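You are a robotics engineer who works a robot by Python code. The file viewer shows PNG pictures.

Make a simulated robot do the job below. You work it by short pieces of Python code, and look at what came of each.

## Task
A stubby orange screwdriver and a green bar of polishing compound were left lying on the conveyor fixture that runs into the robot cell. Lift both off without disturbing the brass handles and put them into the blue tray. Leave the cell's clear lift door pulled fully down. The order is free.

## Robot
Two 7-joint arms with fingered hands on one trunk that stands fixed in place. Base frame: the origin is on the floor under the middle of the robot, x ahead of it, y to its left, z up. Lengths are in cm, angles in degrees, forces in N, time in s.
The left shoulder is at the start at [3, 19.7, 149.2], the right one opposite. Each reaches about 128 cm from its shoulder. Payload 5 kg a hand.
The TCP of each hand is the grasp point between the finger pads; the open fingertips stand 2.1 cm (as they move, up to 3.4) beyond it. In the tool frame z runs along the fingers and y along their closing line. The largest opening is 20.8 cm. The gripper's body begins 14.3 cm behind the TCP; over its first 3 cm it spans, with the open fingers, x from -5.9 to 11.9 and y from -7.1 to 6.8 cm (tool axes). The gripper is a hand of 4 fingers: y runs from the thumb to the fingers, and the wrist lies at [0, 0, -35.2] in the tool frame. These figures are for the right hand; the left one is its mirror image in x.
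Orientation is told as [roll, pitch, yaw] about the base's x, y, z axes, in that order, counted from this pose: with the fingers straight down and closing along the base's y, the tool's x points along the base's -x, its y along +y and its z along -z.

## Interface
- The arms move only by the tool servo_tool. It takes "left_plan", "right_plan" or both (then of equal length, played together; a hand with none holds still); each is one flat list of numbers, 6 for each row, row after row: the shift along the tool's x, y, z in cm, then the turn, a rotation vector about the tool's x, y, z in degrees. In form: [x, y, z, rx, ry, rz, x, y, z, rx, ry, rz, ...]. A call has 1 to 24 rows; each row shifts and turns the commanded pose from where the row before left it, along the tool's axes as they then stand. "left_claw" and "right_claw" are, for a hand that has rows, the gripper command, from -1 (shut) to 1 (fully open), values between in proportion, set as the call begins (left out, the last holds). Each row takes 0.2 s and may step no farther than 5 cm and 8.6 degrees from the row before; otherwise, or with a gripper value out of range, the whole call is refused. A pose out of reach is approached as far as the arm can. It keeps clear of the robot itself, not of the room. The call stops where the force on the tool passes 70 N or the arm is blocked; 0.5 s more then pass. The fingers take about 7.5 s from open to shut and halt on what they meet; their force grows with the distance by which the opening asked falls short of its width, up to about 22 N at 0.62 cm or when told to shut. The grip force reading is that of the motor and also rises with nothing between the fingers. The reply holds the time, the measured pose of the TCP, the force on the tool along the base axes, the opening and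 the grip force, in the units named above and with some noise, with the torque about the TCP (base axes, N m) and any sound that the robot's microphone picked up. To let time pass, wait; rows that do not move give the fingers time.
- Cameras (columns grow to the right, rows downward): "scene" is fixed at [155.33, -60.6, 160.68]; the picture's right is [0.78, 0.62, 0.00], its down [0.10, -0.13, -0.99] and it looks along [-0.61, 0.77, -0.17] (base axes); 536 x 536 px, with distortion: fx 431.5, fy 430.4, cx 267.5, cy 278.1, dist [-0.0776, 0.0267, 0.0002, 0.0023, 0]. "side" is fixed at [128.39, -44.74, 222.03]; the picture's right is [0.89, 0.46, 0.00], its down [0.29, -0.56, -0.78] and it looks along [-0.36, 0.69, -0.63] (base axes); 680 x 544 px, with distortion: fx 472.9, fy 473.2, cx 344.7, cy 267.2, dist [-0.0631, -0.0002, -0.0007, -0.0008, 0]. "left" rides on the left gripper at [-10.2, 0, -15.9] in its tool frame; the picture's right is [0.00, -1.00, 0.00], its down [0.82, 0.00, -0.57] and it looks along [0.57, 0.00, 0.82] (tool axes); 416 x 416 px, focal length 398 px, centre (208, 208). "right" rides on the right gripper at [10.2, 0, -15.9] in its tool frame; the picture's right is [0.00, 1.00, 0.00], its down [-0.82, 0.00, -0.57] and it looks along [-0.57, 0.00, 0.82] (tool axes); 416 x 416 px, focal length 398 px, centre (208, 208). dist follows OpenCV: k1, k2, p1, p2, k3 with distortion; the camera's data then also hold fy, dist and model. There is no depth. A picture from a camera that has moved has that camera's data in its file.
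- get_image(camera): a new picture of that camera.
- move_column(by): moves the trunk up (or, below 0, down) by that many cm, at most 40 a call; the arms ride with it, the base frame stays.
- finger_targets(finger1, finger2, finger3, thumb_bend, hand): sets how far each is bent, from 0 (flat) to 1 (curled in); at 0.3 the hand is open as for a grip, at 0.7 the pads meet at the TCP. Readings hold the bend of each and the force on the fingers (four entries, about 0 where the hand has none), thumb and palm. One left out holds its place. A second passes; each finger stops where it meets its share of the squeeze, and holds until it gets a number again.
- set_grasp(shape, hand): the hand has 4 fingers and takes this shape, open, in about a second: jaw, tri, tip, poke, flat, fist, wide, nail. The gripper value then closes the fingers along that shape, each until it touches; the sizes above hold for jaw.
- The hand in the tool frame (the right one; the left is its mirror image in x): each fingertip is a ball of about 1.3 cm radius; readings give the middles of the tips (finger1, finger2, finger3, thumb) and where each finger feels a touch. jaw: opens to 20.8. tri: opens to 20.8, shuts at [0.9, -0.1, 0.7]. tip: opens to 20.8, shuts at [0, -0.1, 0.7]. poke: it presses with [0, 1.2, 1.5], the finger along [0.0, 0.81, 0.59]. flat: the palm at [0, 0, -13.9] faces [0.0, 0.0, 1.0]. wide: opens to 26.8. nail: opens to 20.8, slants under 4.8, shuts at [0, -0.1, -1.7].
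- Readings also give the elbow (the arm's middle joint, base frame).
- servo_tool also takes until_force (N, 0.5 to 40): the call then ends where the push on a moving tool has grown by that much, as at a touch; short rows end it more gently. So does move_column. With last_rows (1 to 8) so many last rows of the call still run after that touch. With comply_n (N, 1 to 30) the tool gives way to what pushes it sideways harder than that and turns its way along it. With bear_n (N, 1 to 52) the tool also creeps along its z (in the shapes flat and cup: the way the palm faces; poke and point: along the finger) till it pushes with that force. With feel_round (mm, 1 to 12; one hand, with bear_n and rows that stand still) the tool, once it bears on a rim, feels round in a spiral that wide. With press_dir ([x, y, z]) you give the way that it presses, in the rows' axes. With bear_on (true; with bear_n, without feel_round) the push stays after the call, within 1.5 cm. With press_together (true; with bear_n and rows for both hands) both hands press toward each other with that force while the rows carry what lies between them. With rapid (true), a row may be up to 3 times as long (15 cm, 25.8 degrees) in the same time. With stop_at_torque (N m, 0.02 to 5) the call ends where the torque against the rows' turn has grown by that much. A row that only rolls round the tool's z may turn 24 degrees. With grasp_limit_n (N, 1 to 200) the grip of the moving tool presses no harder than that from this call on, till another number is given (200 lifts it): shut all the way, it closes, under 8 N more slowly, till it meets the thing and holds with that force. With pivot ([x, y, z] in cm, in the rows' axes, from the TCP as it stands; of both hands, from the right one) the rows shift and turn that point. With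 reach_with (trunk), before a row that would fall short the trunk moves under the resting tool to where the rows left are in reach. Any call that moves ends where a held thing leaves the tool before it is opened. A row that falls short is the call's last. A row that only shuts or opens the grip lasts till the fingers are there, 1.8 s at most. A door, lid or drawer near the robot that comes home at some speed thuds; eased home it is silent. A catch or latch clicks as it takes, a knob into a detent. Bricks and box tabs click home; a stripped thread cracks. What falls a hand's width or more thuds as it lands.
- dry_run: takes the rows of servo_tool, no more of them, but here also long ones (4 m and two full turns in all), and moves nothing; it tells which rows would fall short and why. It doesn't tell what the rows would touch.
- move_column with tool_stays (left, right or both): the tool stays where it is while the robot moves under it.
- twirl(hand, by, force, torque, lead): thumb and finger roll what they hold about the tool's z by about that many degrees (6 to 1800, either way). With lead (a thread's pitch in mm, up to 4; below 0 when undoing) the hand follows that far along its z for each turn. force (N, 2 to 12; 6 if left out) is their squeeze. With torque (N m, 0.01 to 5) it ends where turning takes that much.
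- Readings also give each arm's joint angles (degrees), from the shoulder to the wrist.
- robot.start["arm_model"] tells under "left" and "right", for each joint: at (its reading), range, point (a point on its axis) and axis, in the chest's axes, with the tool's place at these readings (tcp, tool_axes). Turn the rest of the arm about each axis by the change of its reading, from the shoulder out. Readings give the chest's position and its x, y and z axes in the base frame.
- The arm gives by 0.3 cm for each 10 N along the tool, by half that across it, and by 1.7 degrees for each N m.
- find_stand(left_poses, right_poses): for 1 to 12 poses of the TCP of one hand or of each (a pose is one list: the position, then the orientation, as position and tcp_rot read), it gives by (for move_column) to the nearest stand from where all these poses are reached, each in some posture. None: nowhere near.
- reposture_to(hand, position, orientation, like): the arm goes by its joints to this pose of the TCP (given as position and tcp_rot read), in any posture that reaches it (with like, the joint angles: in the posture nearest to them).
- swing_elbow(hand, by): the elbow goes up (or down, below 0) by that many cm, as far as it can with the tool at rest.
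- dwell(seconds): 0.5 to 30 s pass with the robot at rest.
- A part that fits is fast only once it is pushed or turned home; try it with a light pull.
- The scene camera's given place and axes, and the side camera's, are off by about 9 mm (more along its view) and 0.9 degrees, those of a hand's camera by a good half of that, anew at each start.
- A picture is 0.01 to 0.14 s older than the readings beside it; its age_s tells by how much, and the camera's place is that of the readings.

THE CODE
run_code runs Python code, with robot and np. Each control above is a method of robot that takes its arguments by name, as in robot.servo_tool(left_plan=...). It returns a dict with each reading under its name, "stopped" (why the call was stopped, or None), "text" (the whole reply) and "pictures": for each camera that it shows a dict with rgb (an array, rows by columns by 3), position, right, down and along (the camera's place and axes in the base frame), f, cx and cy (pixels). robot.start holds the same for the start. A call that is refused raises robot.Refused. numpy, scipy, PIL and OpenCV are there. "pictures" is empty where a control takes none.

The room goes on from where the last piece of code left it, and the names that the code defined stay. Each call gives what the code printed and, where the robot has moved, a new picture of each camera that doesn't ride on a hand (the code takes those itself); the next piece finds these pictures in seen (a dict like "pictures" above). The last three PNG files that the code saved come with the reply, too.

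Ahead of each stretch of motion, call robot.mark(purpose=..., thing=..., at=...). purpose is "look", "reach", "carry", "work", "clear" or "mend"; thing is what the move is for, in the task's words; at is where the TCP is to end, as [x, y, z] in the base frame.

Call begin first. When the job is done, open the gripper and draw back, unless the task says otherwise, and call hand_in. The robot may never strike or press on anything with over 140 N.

Request:
begin()

```text
The code runs in /workdir/runs/start0.
clock: 0.0
left_position: [26.17, 37.14, 158.44]
left_tcp_rot: [-0.1, 0.0, 0.0]
left_wrist_force: [0.2, 0.1, -0.3]
left_torque: [0.0, -0.01, 0.04]
left_grip_width: 20.77
left_gripper_force: 0.0
left_shape: jaw
left_bend: [0.3, 0.3, 0.3, 0.3]
left_finger forces: [0.0, 0.0, 0.0, 0.1, 0.1, 0.0]
left_fingertips: [[-3.68, 11.78, 0.87], [0.01, 11.76, 0.88], [3.72, 11.71, 0.77], [0.01, -12.02, 0.58]]
left_joint angles: [21.8, -32.4, 10.1, 120.8, -14.2, 86.6, 77.2]
left_elbow: [-17.13, 25.96, 192.53]
right_position: [65.04, 6.62, 156.21]
right_tcp_rot: [0.0, 0.1, -0.1]
right_wrist_force: [-1.1, 0.3, -0.1]
right_torque: [-0.02, -0.02, -0.01]
right_grip_width: 20.78
right_gripper_force: 0.2
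right_shape: jaw
right_bend: [0.3, 0.3, 0.3, 0.3]
right_finger forces: [0.0, 0.0, 0.0, 0.0, 0.0, 0.0]
right_fingertips: [[3.72, 11.53, 0.91], [0.0, 11.57, 0.93], [-3.74, 11.62, 0.94], [0.02, -11.9, 0.56]]
right_joint angles: [-38.0, 32.4, -9.2, 72.6, -12.5, 85.6, -58.1]
right_elbow: [26.49, -16.11, 190.6]
trunk travel left (down, up): [-34.4, 14.6]
chest position: [0.23, 0.23, 149.05]
chest axes: [[1.0, 0.0, -0.0022], [0.0, 1.0, -0.0013], [0.0022, 0.0013, 1.0]]
at 0 s; pictures: scene, side
```

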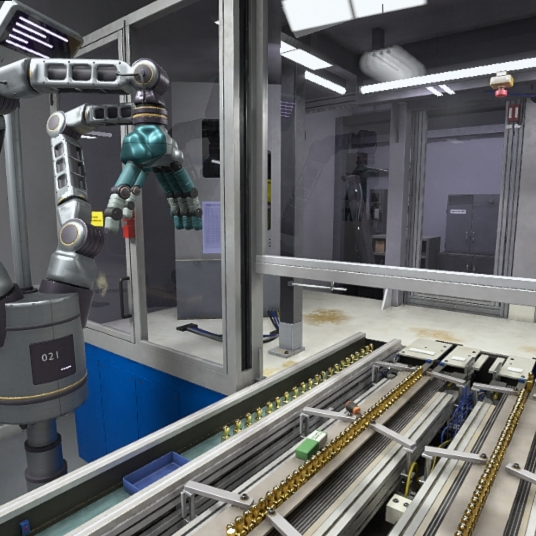

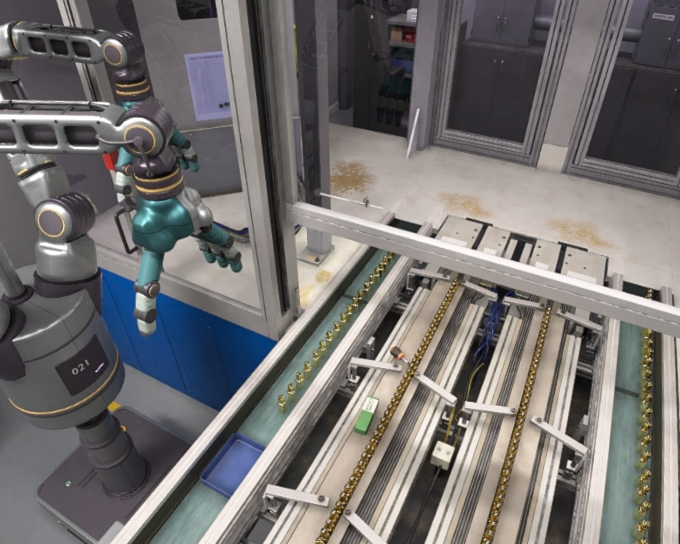

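```python
import numpy as np, cv2
from PIL import Image
print(robot.start.keys())
P0=robot.start['pictures']
for k,v in P0.items():
    print(k,{a:b for a,b in v.items() if a!='rgb'})
print(robot.start['arm_model'])
def crop(img,box,s,name,grid=None):
    x0,y0,x1,y1=box
    c=cv2.resize(img[y0:y1,x0:x1],None,fx=s,fy=s,interpolation=cv2.INTER_CUBIC).copy()
    if grid:
        for x in range((x0//grid+1)*grid,x1,grid):
            X=int((x-x0+0.5)*s); cv2.line(c,(X,0),(X,8),(255,255,0),1); cv2.putText(c,str(x),(X-12,20),0,0.4,(255,255,0),1)
        for y in range((y0//grid+1)*grid,y1,grid):
            Y=int((y-y0+0.5)*s); cv2.line(c,(0,Y),(8,Y),(255,255,0),1); cv2.putText(c,str(y),(10,Y+4),0,0.4,(255,255,0),1)
    Image.fromarray(c).save(name)
    return c
crop(P0['side']['rgb'],(320,320,460,450),7,'a.png',10)
crop(P0['scene']['rgb'],(270,370,400,480),8,'b.png',10)
L=robot.get_image(camera='left');R=robot.get_image(camera='right')
print(R['text'])
Image.fromarray(cv2.resize(np.hstack([L['pictures']['left']['rgb'],R['pictures']['right']['rgb']]),None,fx=1.5,fy=1.5)).save('c.png')
```

```text
dict_keys(['stopped', 'text', 'clock', 'left_position', 'left_tcp_rot', 'left_wrist_force', 'left_torque', 'left_grip_width', 'left_gripper_force', 'left_shape', 'left_bend', 'left_finger forces', 'left_fingertips', 'left_joint angles', 'left_elbow', 'right_position', 'right_tcp_rot', 'right_wrist_force', 'right_torque', 'right_grip_width', 'right_gripper_force', 'right_shape', 'right_bend', 'right_finger forces', 'right_fingertips', 'right_joint angles', 'right_elbow', 'trunk travel left (down, up)', 'chest position', 'chest axes', 'pictures', 'arm_model'])
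scene {'position': array([155.33, -60.6 , 160.68]), 'right': array([0.7824, 0.6228, 0.    ]), 'down': array([ 0.1048, -0.1317, -0.9857]), 'along': array([-0.6139,  0.7712, -0.1683]), 'f': 431.5, 'cx': 267.5, 'cy': 278.1, 'fy': 430.4, 'dist': array([-0.0776,  0.0267,  0.0002,  0.0023,  0.    ]), 'model': 'radial', 'age_s': 0.127}
right {'position': array([ 54.85,   6.56, 172.11]), 'right': array([ 4.8e-03,  1.0e+00, -2.0e-04]), 'down': array([ 0.8214, -0.0038,  0.5704]), 'along': array([ 0.5704, -0.0029, -0.8214]), 'f': 397.6, 'cx': 208.0, 'cy': 208.0, 'age_s': 0.024}
left {'position': array([ 36.32,  37.07, 174.32]), 'right': array([ 5.1e-03, -1.0e+00,  4.0e-04]), 'down': array([-0.8203, -0.004 ,  0.5719]), 'along': array([-0.5719, -0.0033, -0.8203]), 'f': 397.6, 'cx': 208.0, 'cy': 208.0, 'age_s': 0.036}
side {'position': array([128.39, -44.74, 222.03]), 'right': array([0.8865, 0.4627, 0.    ]), 'down': array([ 0.2904, -0.5564, -0.7785]), 'along': array([-0.3602,  0.6902, -0.6276]), 'f': 472.9, 'cx': 344.7, 'cy': 267.2, 'fy': 473.2, 'dist': array([-0.0631, -0.0002, -0.0007, -0.0008,  0.    ]), 'model': 'radial', 'age_s': 0.085}
{'left': {'at': [21.81, -32.4, 10.08, 120.79, -14.16, 86.59, 77.21], 'range': [[-129.0, 129.0], [-84.0, 118.0], [-147.0, 147.0], [2.0, 147.0], [-164.0, 164.0], [-115.0, 115.0], [-172.0, 172.0]], 'point': [[2.71, 13.41, -16.53], [2.68, 19.49, 0.2], [-4.49, 20.95, 12.55], [-17.61, 25.71, 43.3], [-3.86, 29.91, 46.68], [25.38, 36.55, 45.0], [25.4, 36.56, 38.0]], 'axis': [[-0.002, 0.3417, 0.9398], [-0.3709, 0.8725, -0.318], [0.4994, -0.1013, -0.8605], [-0.2281, 0.9427, -0.2434], [-0.9737, -0.2211, 0.0559], [-0.2214, 0.9752, 0.0008], [-0.0033, -0.0016, 1.0]], 'slides': [False, False, False, False, False, False, False], 'tcp': [25.5, 36.61, 9.78], 'tool_axes':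 [[-1.0, 0.0, -0.0033], [0.0, 1.0, 0.0016], [0.0033, 0.0016, -1.0]]}, 'right': {'at': [-38.04, 32.44, -9.18, 72.56, -12.45, 85.56, -58.1], 'range': [[-129.0, 129.0], [-84.0, 118.0], [-147.0, 147.0], [2.0, 147.0], [-164.0, 164.0], [-115.0, 115.0], [-172.0, 172.0]], 'point': [[2.71, -13.76, -16.56], [2.68, -19.88, 0.15], [8.71, -19.6, 13.17], [26.05, -16.58, 41.99], [38.76, -9.75, 45.14], [64.19, 6.08, 42.93], [64.21, 6.09, 35.93]], 'axis': [[0.002, 0.3441, -0.9389], [-0.6168, 0.7395, 0.2697], [0.4205, 0.0199, 0.9071], [-0.5027, 0.8374, 0.2147], [0.8466, 0.5271, -0.0736], [-0.5286, 0.8489, -0.0004], [0.0034, 0.0016, -1.0]], 'slides': [False, False, False, False, False, False, False], 'tcp': [64.3, 6.13, 7.71], 'tool_axes': [[-1.0, -0.0002, -0.0034], [-0.0002, 1.0, 0.0016], [0.0034, 0.0016, -1.0]]}}
taken
at 0 s; pictures: a.png, b.png, c.png
```

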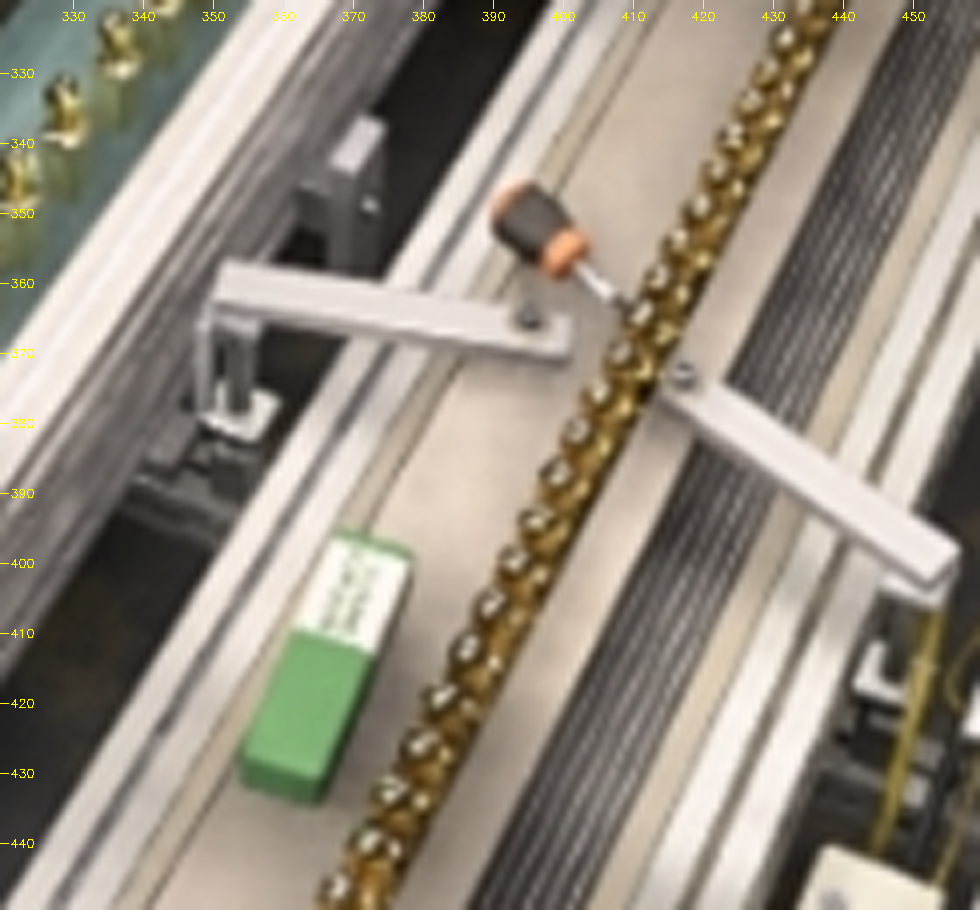

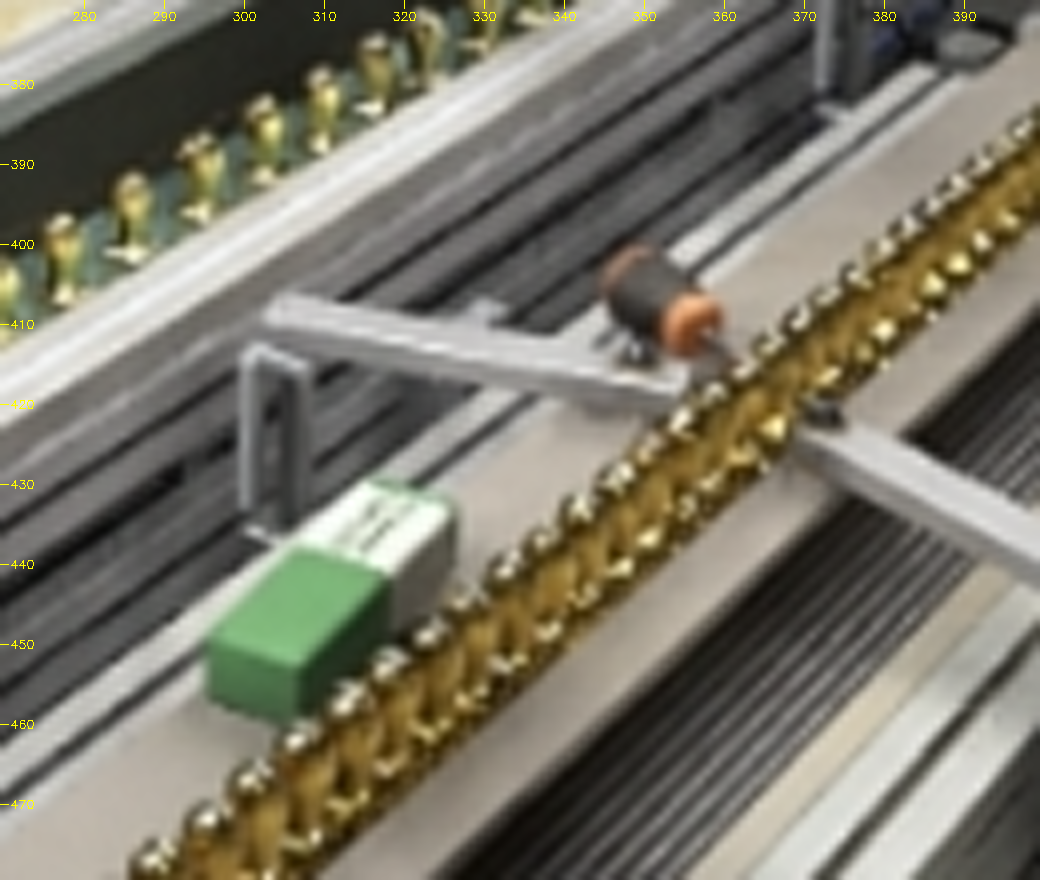

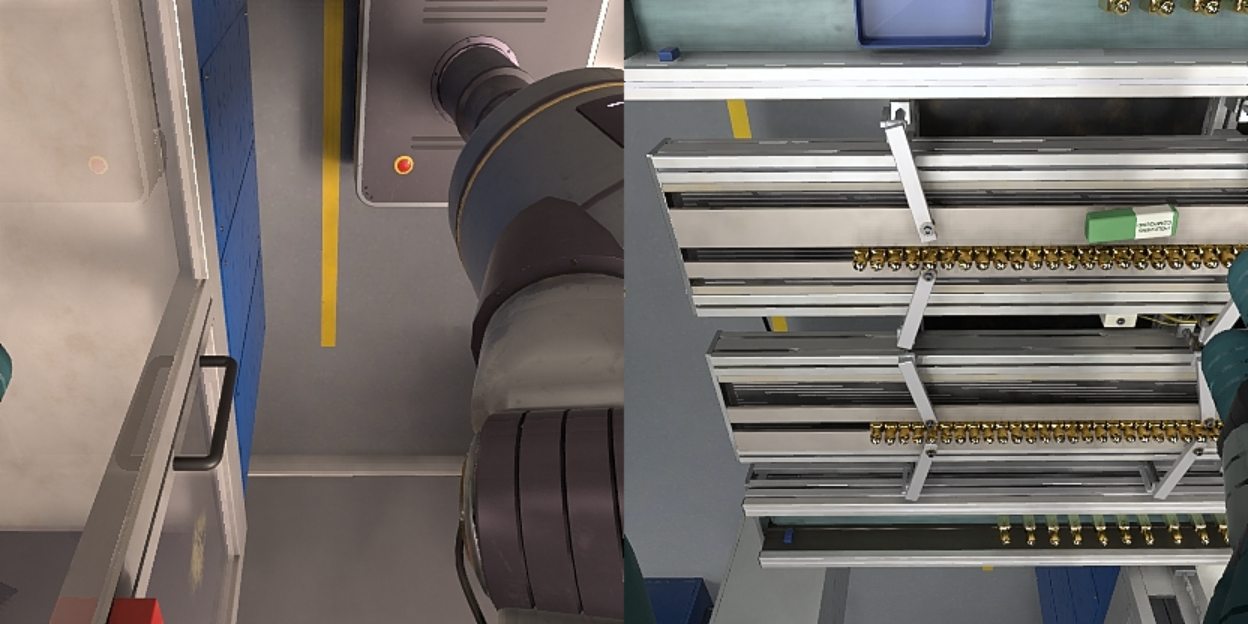

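```python
crop(P0['side']['rgb'],(0,0,680,544),2,'a.png',50)
crop(P0['scene']['rgb'],(0,0,536,536),2,'b.png',50)
crop(R['pictures']['right']['rgb'],(0,0,416,416),3,'c.png',20)
```

```text
at 0 s; pictures: a.png, b.png, c.png
```

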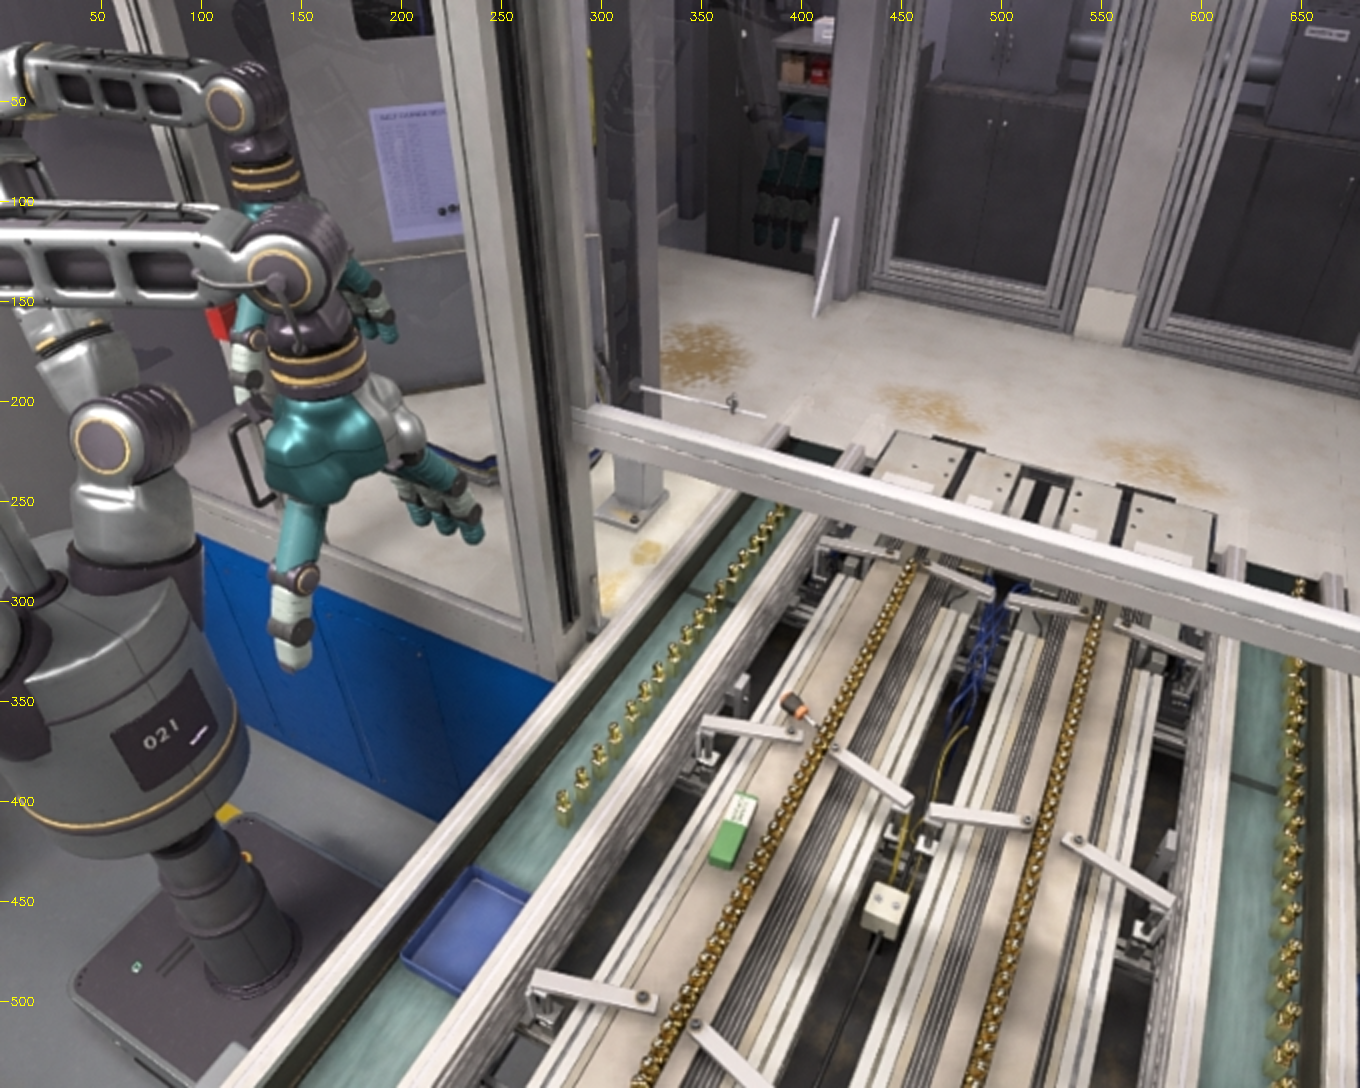

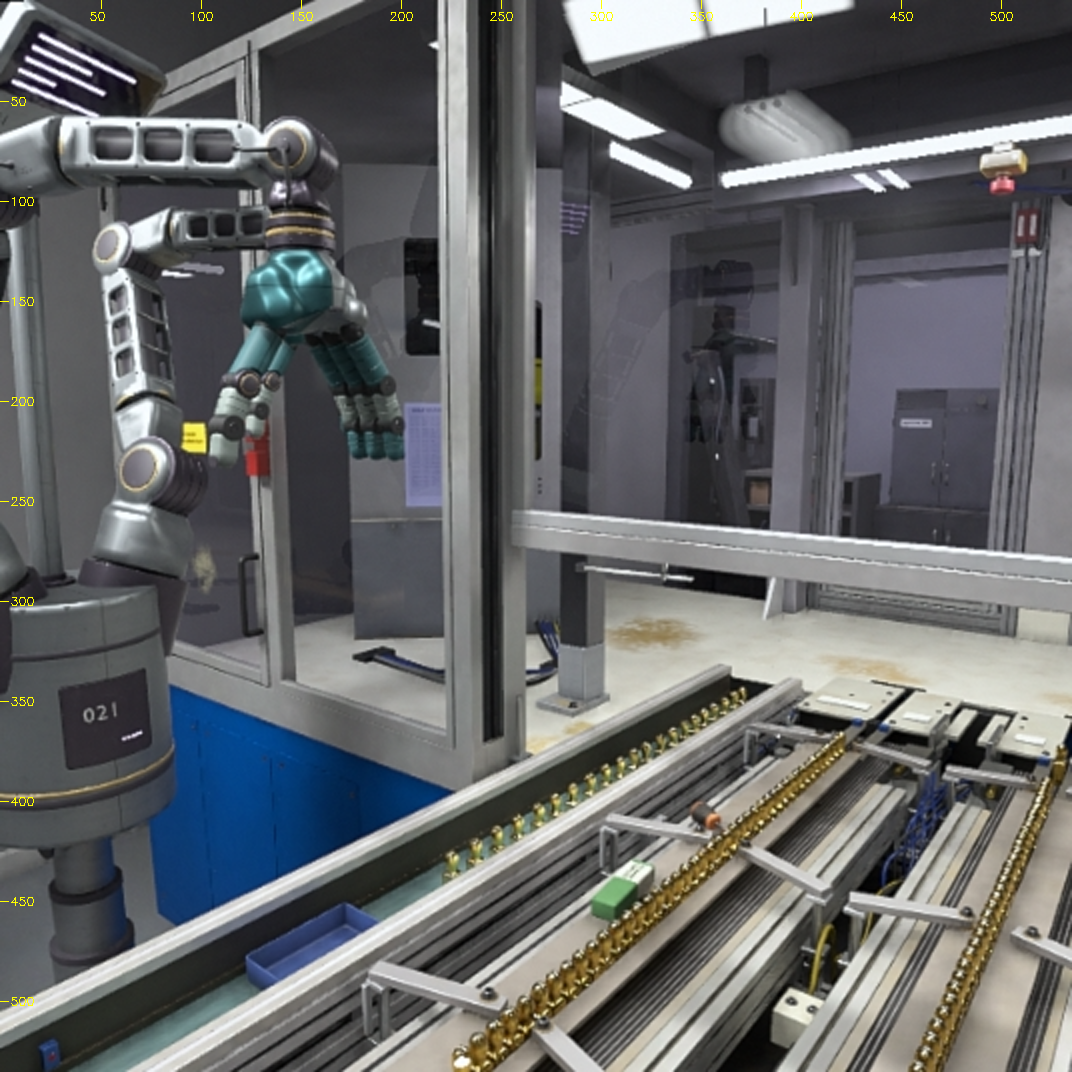

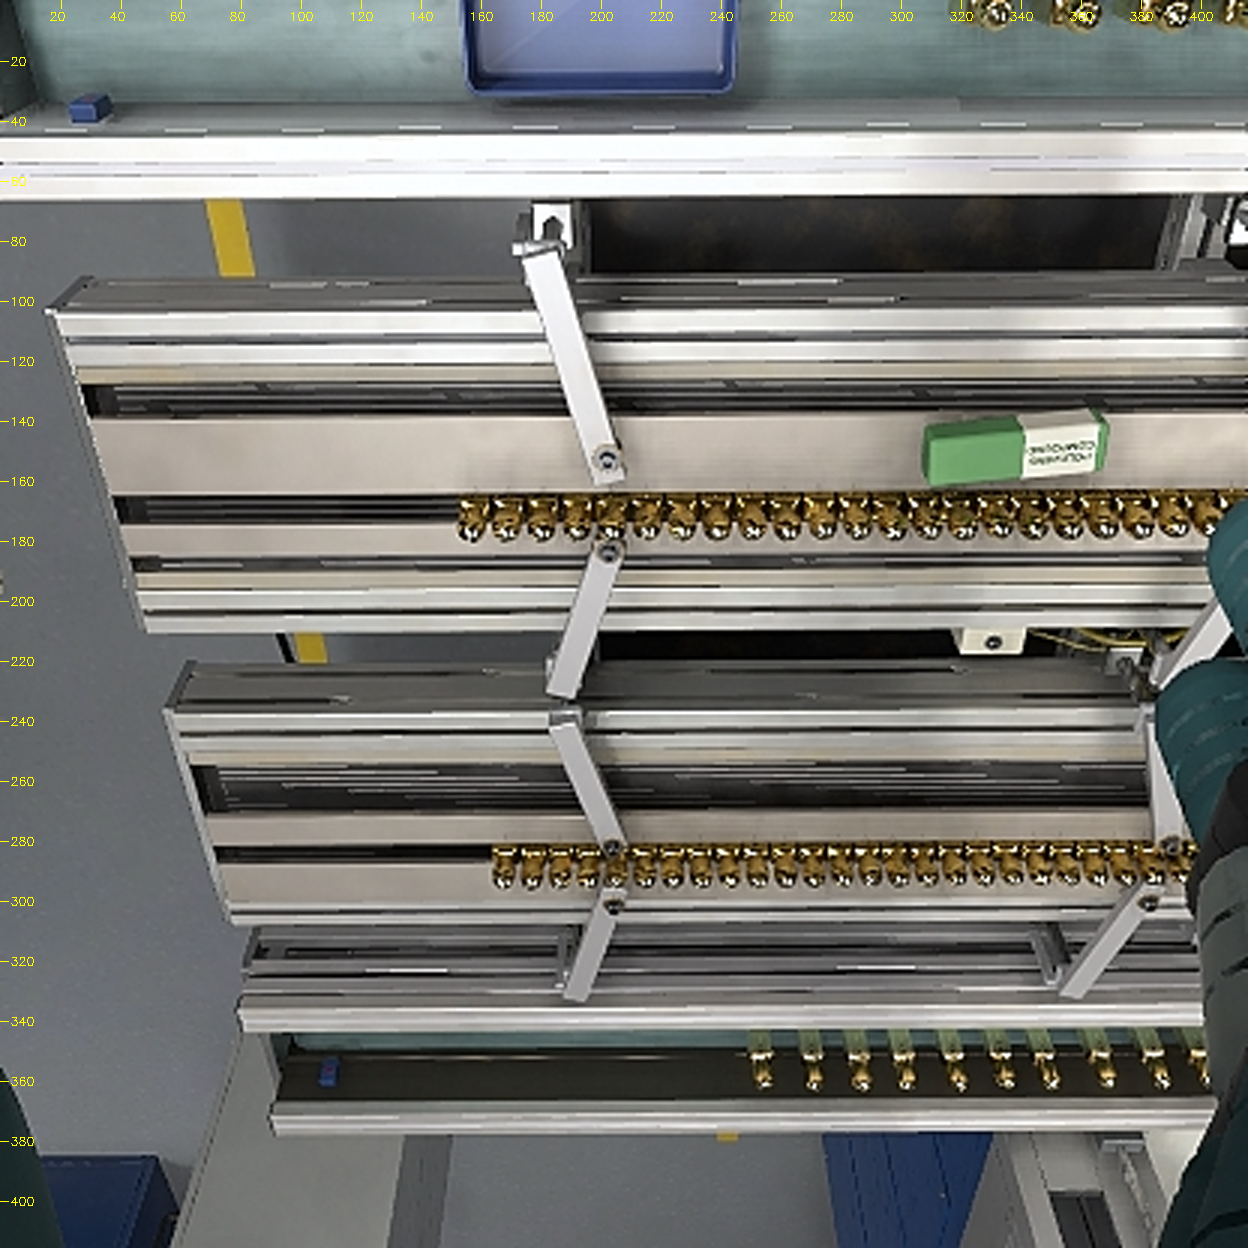

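```python
def K(p):
    return np.array([[p['f'],0,p['cx']],[0,p.get('fy',p['f']),p['cy']],[0,0,1.]])
def Rc(p):
    M=np.array([p['right'],p['down'],p['along']]); u,s,vt=np.linalg.svd(M); return u@vt
def ray(p,uv):
    d=p.get('dist',np.zeros(5))
    n=cv2.undistortPoints(np.array([[uv]],float),K(p),np.array(d,float))[0,0]
    v=Rc(p).T@np.array([n[0],n[1],1.]); return np.array(p['position'],float),v/np.linalg.norm(v)
def proj(p,X):
    X=np.atleast_2d(np.array(X,float)); Xc=(X-p['position'])@Rc(p).T
    uv,_=cv2.projectPoints(Xc,np.zeros(3),np.zeros(3),K(p),np.array(p.get('dist',np.zeros(5)),float)); return uv[:,0]
def tri(obs):
    A=np.zeros((3,3));b=np.zeros(3)
    for p,uv in obs:
        o,v=ray(p,uv);M=np.eye(3)-np.outer(v,v);A+=M;b+=M@o
    X=np.linalg.solve(A,b)
    return X.round(2),[ (proj(p,X)[0]-uv).round(1) for p,uv in obs]
def onplane(p,uv,val,ax=2):
    o,v=ray(p,uv); return o+v*(val-o[ax])/v[ax]
SC,SD,R0=P0['scene'],P0['side'],R['pictures']['right']
crop(SD['rgb'],(190,410,370,544),6,'a.png',10)
crop(SC['rgb'],(110,430,290,536),6,'b.png',10)
crop(SD['rgb'],(400,330,620,500),5,'c.png',10)
print('bar near top corners',tri([(SD,(354,428)),(SC,(295.5,450)),(R0,(308,146))]),tri([(SD,(365,430)),(SC,(306.5,452.5)),(R0,(308.5,161))]))
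print('bolt',tri([(SD,(321,498.5)),(SC,(244,496)),(R0,(202,152.5))]))
print('bolt',tri([(SD,(347.5,512)),(SC,(271,511.5)),(R0,(202.5,184))]))
print('sd',tri([(SD,(396,351.5)),(SC,(351.5,406.5))]))
```

```text
bar near top corners (array([93.53, 28.49, 93.53]), [array([ 0.4, -0.2]), array([-2. ,  1.1]), array([1.7, 1.7])]) (array([96.94, 29.01, 93.92]), [array([0.2, 0.2]), array([-1.7,  0.8]), array([1.7, 1.4])])
bolt (array([95.16,  5.21, 93.18]), [array([ 0.4, -1.5]), array([-2.3,  1.8]), array([0.8, 1.6])])
bolt (array([103.29,   5.21,  93.1 ]), [array([ 0.3, -1.1]), array([-2. ,  1.7]), array([0.8, 1.3])])
sd (array([92.96, 63.09, 93.22]), [array([ 0.5, -0.1]), array([-0.6,  0.1])])
at 0 s; pictures: a.png, b.png, c.png
```

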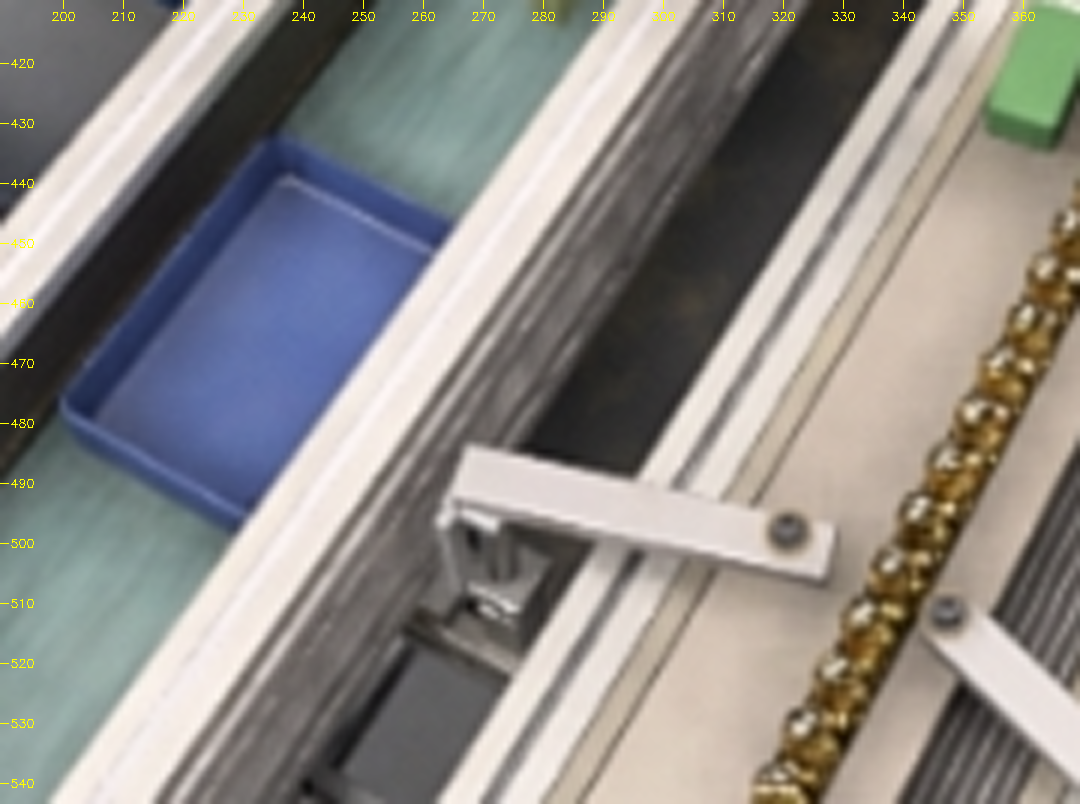

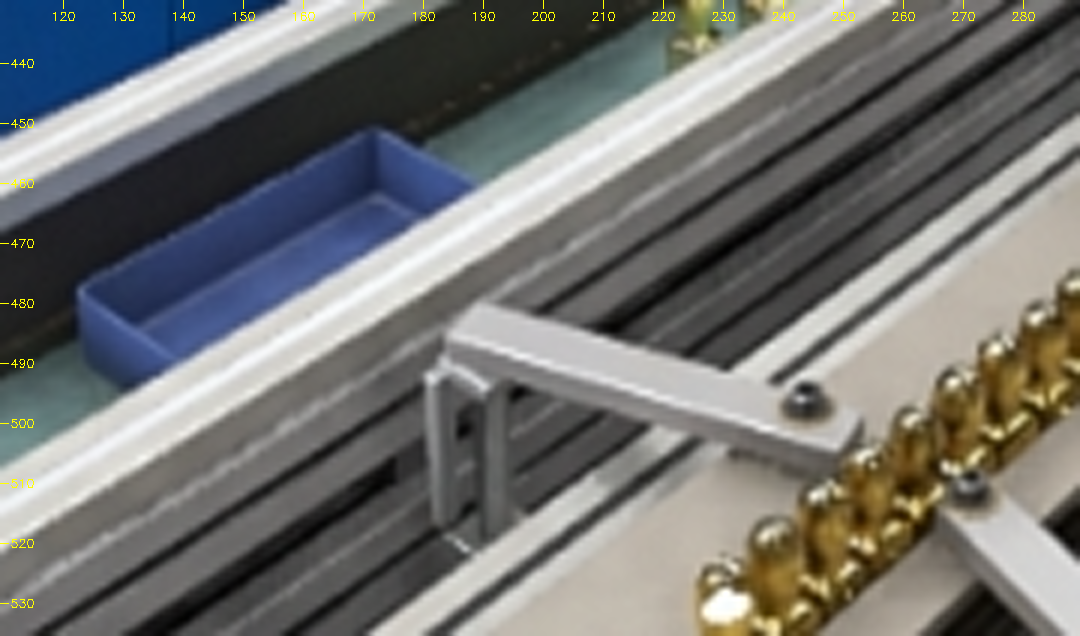

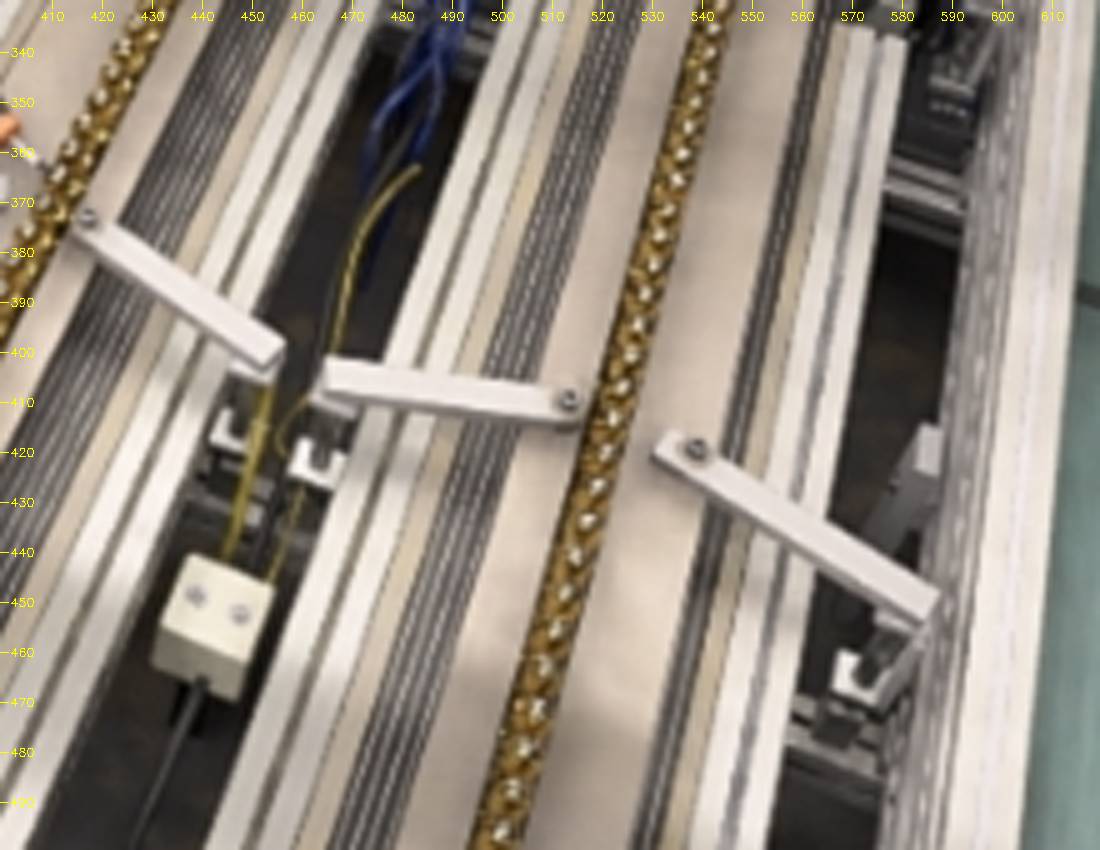

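```python
crop(SD['rgb'],(230,150,400,360),5,'a.png',10)
crop(SC['rgb'],(200,230,370,420),5,'b.png',10)
crop(SC['rgb'],(360,400,536,536),6,'c.png',10)
```

```text
at 0 s; pictures: a.png, b.png, c.png
```

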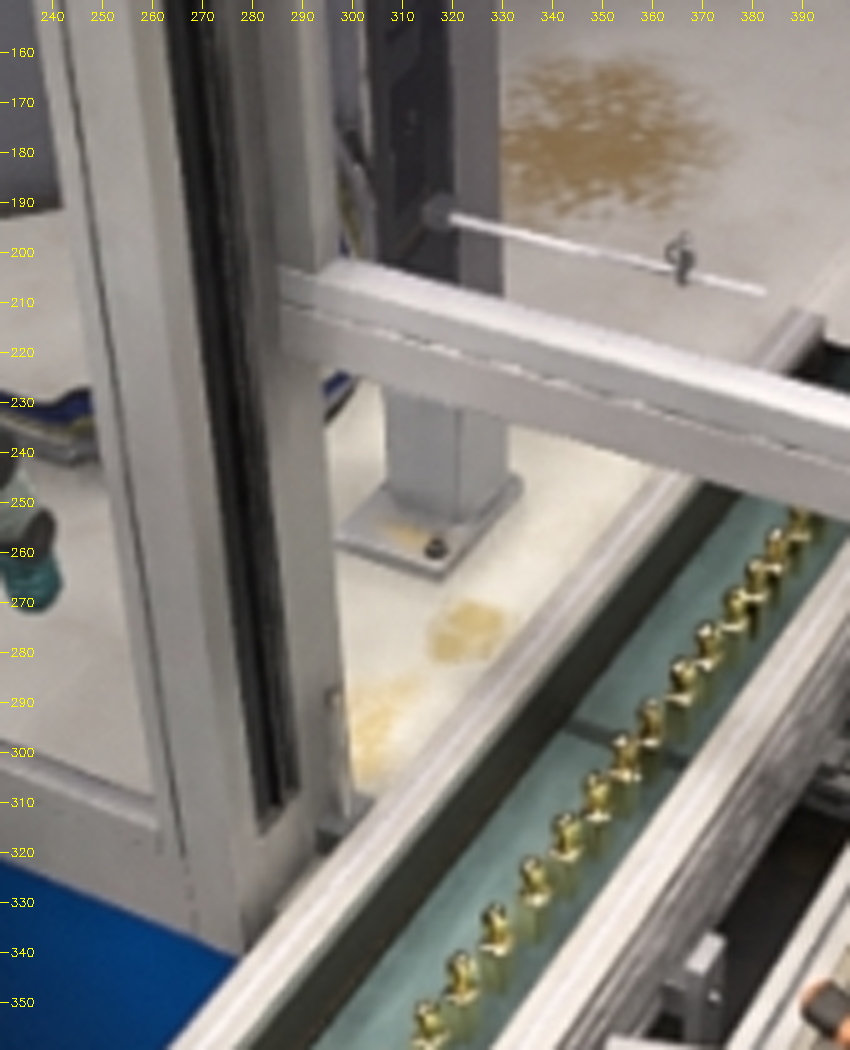

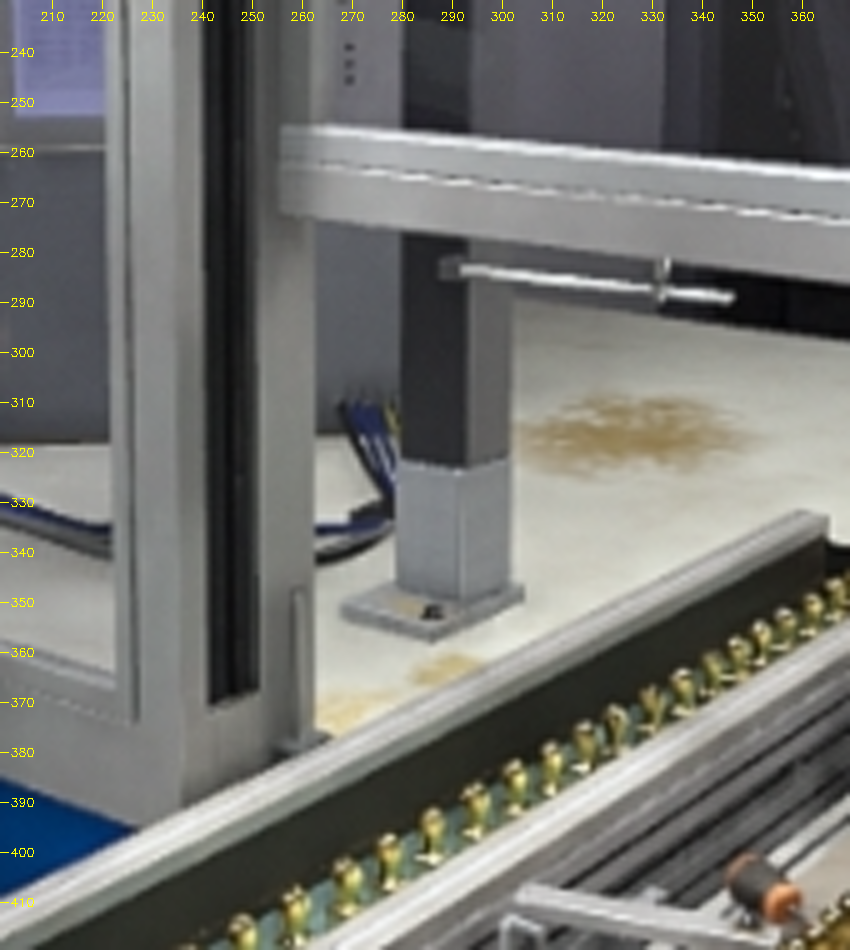

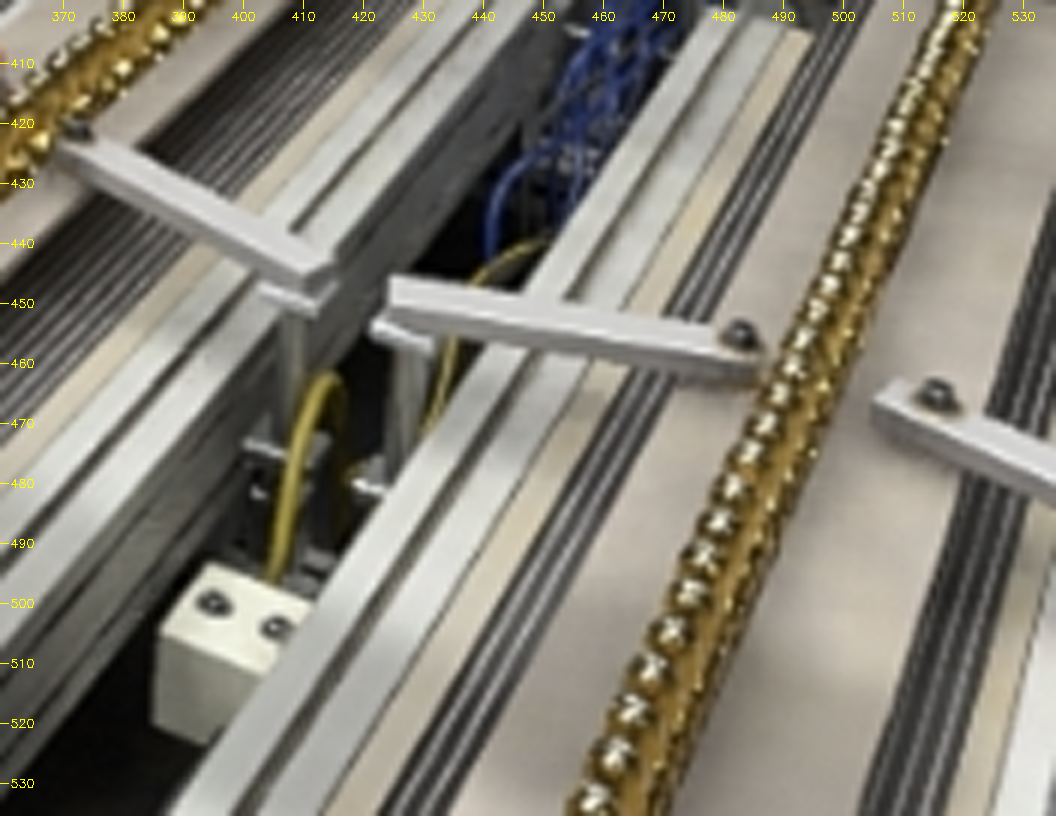

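```python
from scipy.spatial.transform import Rotation as Rot
B0=np.diag([-1.,1,-1])
def Rtool(rpy): return Rot.from_euler('xyz',rpy,degrees=True).as_matrix()@B0
def rpy_of(Rm): return Rot.from_matrix(Rm@B0).as_euler('xyz',degrees=True)
def pose(r,h): return np.array(r[h+'_position'],float),Rtool(r[h+'_tcp_rot'])
def tips(r,h):
    p,Rm=pose(r,h); return p+np.array(r[h+'_fingertips'])@Rm.T
def avg(cam,n=8):
    ims=[robot.get_image(camera=cam) for _ in range(n)]
    p=dict(ims[-1]['pictures'][cam]); p['rgb']=np.mean([i['pictures'][cam]['rgb'].astype(float) for i in ims],0).round().astype(np.uint8)
    for k in ('position','right','down','along'): p[k]=np.mean([i['pictures'][cam][k] for i in ims],0)
    return p
def cropm(p,box,s,name,pts=None,grid=10,lines=None):
    c=crop(p['rgb'],box,s,name,grid)
    f=lambda u:(int(round((u[0]-box[0]+.5)*s)),int(round((u[1]-box[1]+.5)*s)))
    if pts is not None:
        for u in proj(p,pts): cv2.circle(c,f(u),3,(255,0,0),-1)
    if lines is not None:
        for a,b in lines:
            us=proj(p,np.linspace(a,b,12))
            for i in range(11): cv2.line(c,f(us[i]),f(us[i+1]),(255,0,255),1)
    Image.fromarray(c).save(name); return c
SC,SD,R0,L0=avg('scene'),avg('side'),avg('right'),avg('left')
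T=np.vstack([tips(robot.start,'right'),tips(robot.start,'left')])
print(T, proj(SD,T),proj(SC,T))
cropm(SD,(100,130,260,350),5,'a.png',T)
cropm(SC,(90,160,220,250),8,'b.png',T)
cropm(R0,(290,110,416,320),5,'c.png')
print('rail end',tri([(SD,(285.5,203)),(SC,(255.5,255.5))]),tri([(SD,(286.5,220)),(SC,(255.5,272))]))
print('stop',tri([(SD,(296,288)),(SC,(259.5,347.5))]),tri([(SD,(293,314)),(SC,(255,379))]))
print('tray',tri([(SD,(235.5,432.5)),(SC,(172,451))]),tri([(SD,(200,477)),(SC,(123,478))]),tri([(SD,(237.5,439)),(SC,(172,462))]))
```

```text
[[ 61.33854672  18.15647782 155.30649401]
 [ 65.0585703   18.18998521 155.28000142]
 [ 68.79862872  18.23345765 155.2634739 ]
 [ 64.99825327  -5.27994526 155.65003576]
 [ 29.85        48.91846362 157.54944136]
 [ 26.16        48.8984462  157.53947628]
 [ 22.45        48.84863826 157.64956338]
 [ 26.16        25.11900602 157.88097973]] [[214.13983444 256.32245873]
 [226.89843586 260.90634633]
 [240.09365901 265.57660942]
 [151.23624797 324.84618839]
 [197.81845378 165.27366477]
 [188.48785521 162.83524136]
 [179.15622758 160.11928965]
 [127.66009237 197.81373362]] [[179.49476645 224.56646386]
 [188.47772606 225.00113235]
 [197.91075736 225.4204193 ]
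 [111.71641856 227.4663826 ]
 [188.16952335 213.39525133]
 [181.73121799 213.34021789]
 [175.37415804 212.97917047]
 [128.18374375 213.73000998]]
rail end (array([ 49.6 ,  64.65, 141.46]), [array([ 0.4, -0.1]), array([-0.3,  0.1])]) (array([ 49.73,  64.31, 135.11]), [array([ 0.6, -0.2]), array([-0.6,  0.1])])
stop (array([ 50.9 ,  64.96, 104.83]), [array([ 0.9, -0.2]), array([-0.8,  0.1])]) (array([49.26, 63.89, 91.44]), [array([ 1. , -0.3]), array([-1. ,  0.2])])
tray (array([59.43, 12.96, 87.59]), [array([ 1.1, -0.5]), array([-1.2,  0.2])]) (array([58.99, -3.9 , 87.09]), [array([ 1.2, -0.6]), array([-1.3,  0.2])]) (array([59.55, 12.78, 84.02]), [array([ 0.7, -0.3]), array([-0.8,  0.1])])
at 0 s; pictures: a.png, b.png, c.png
```

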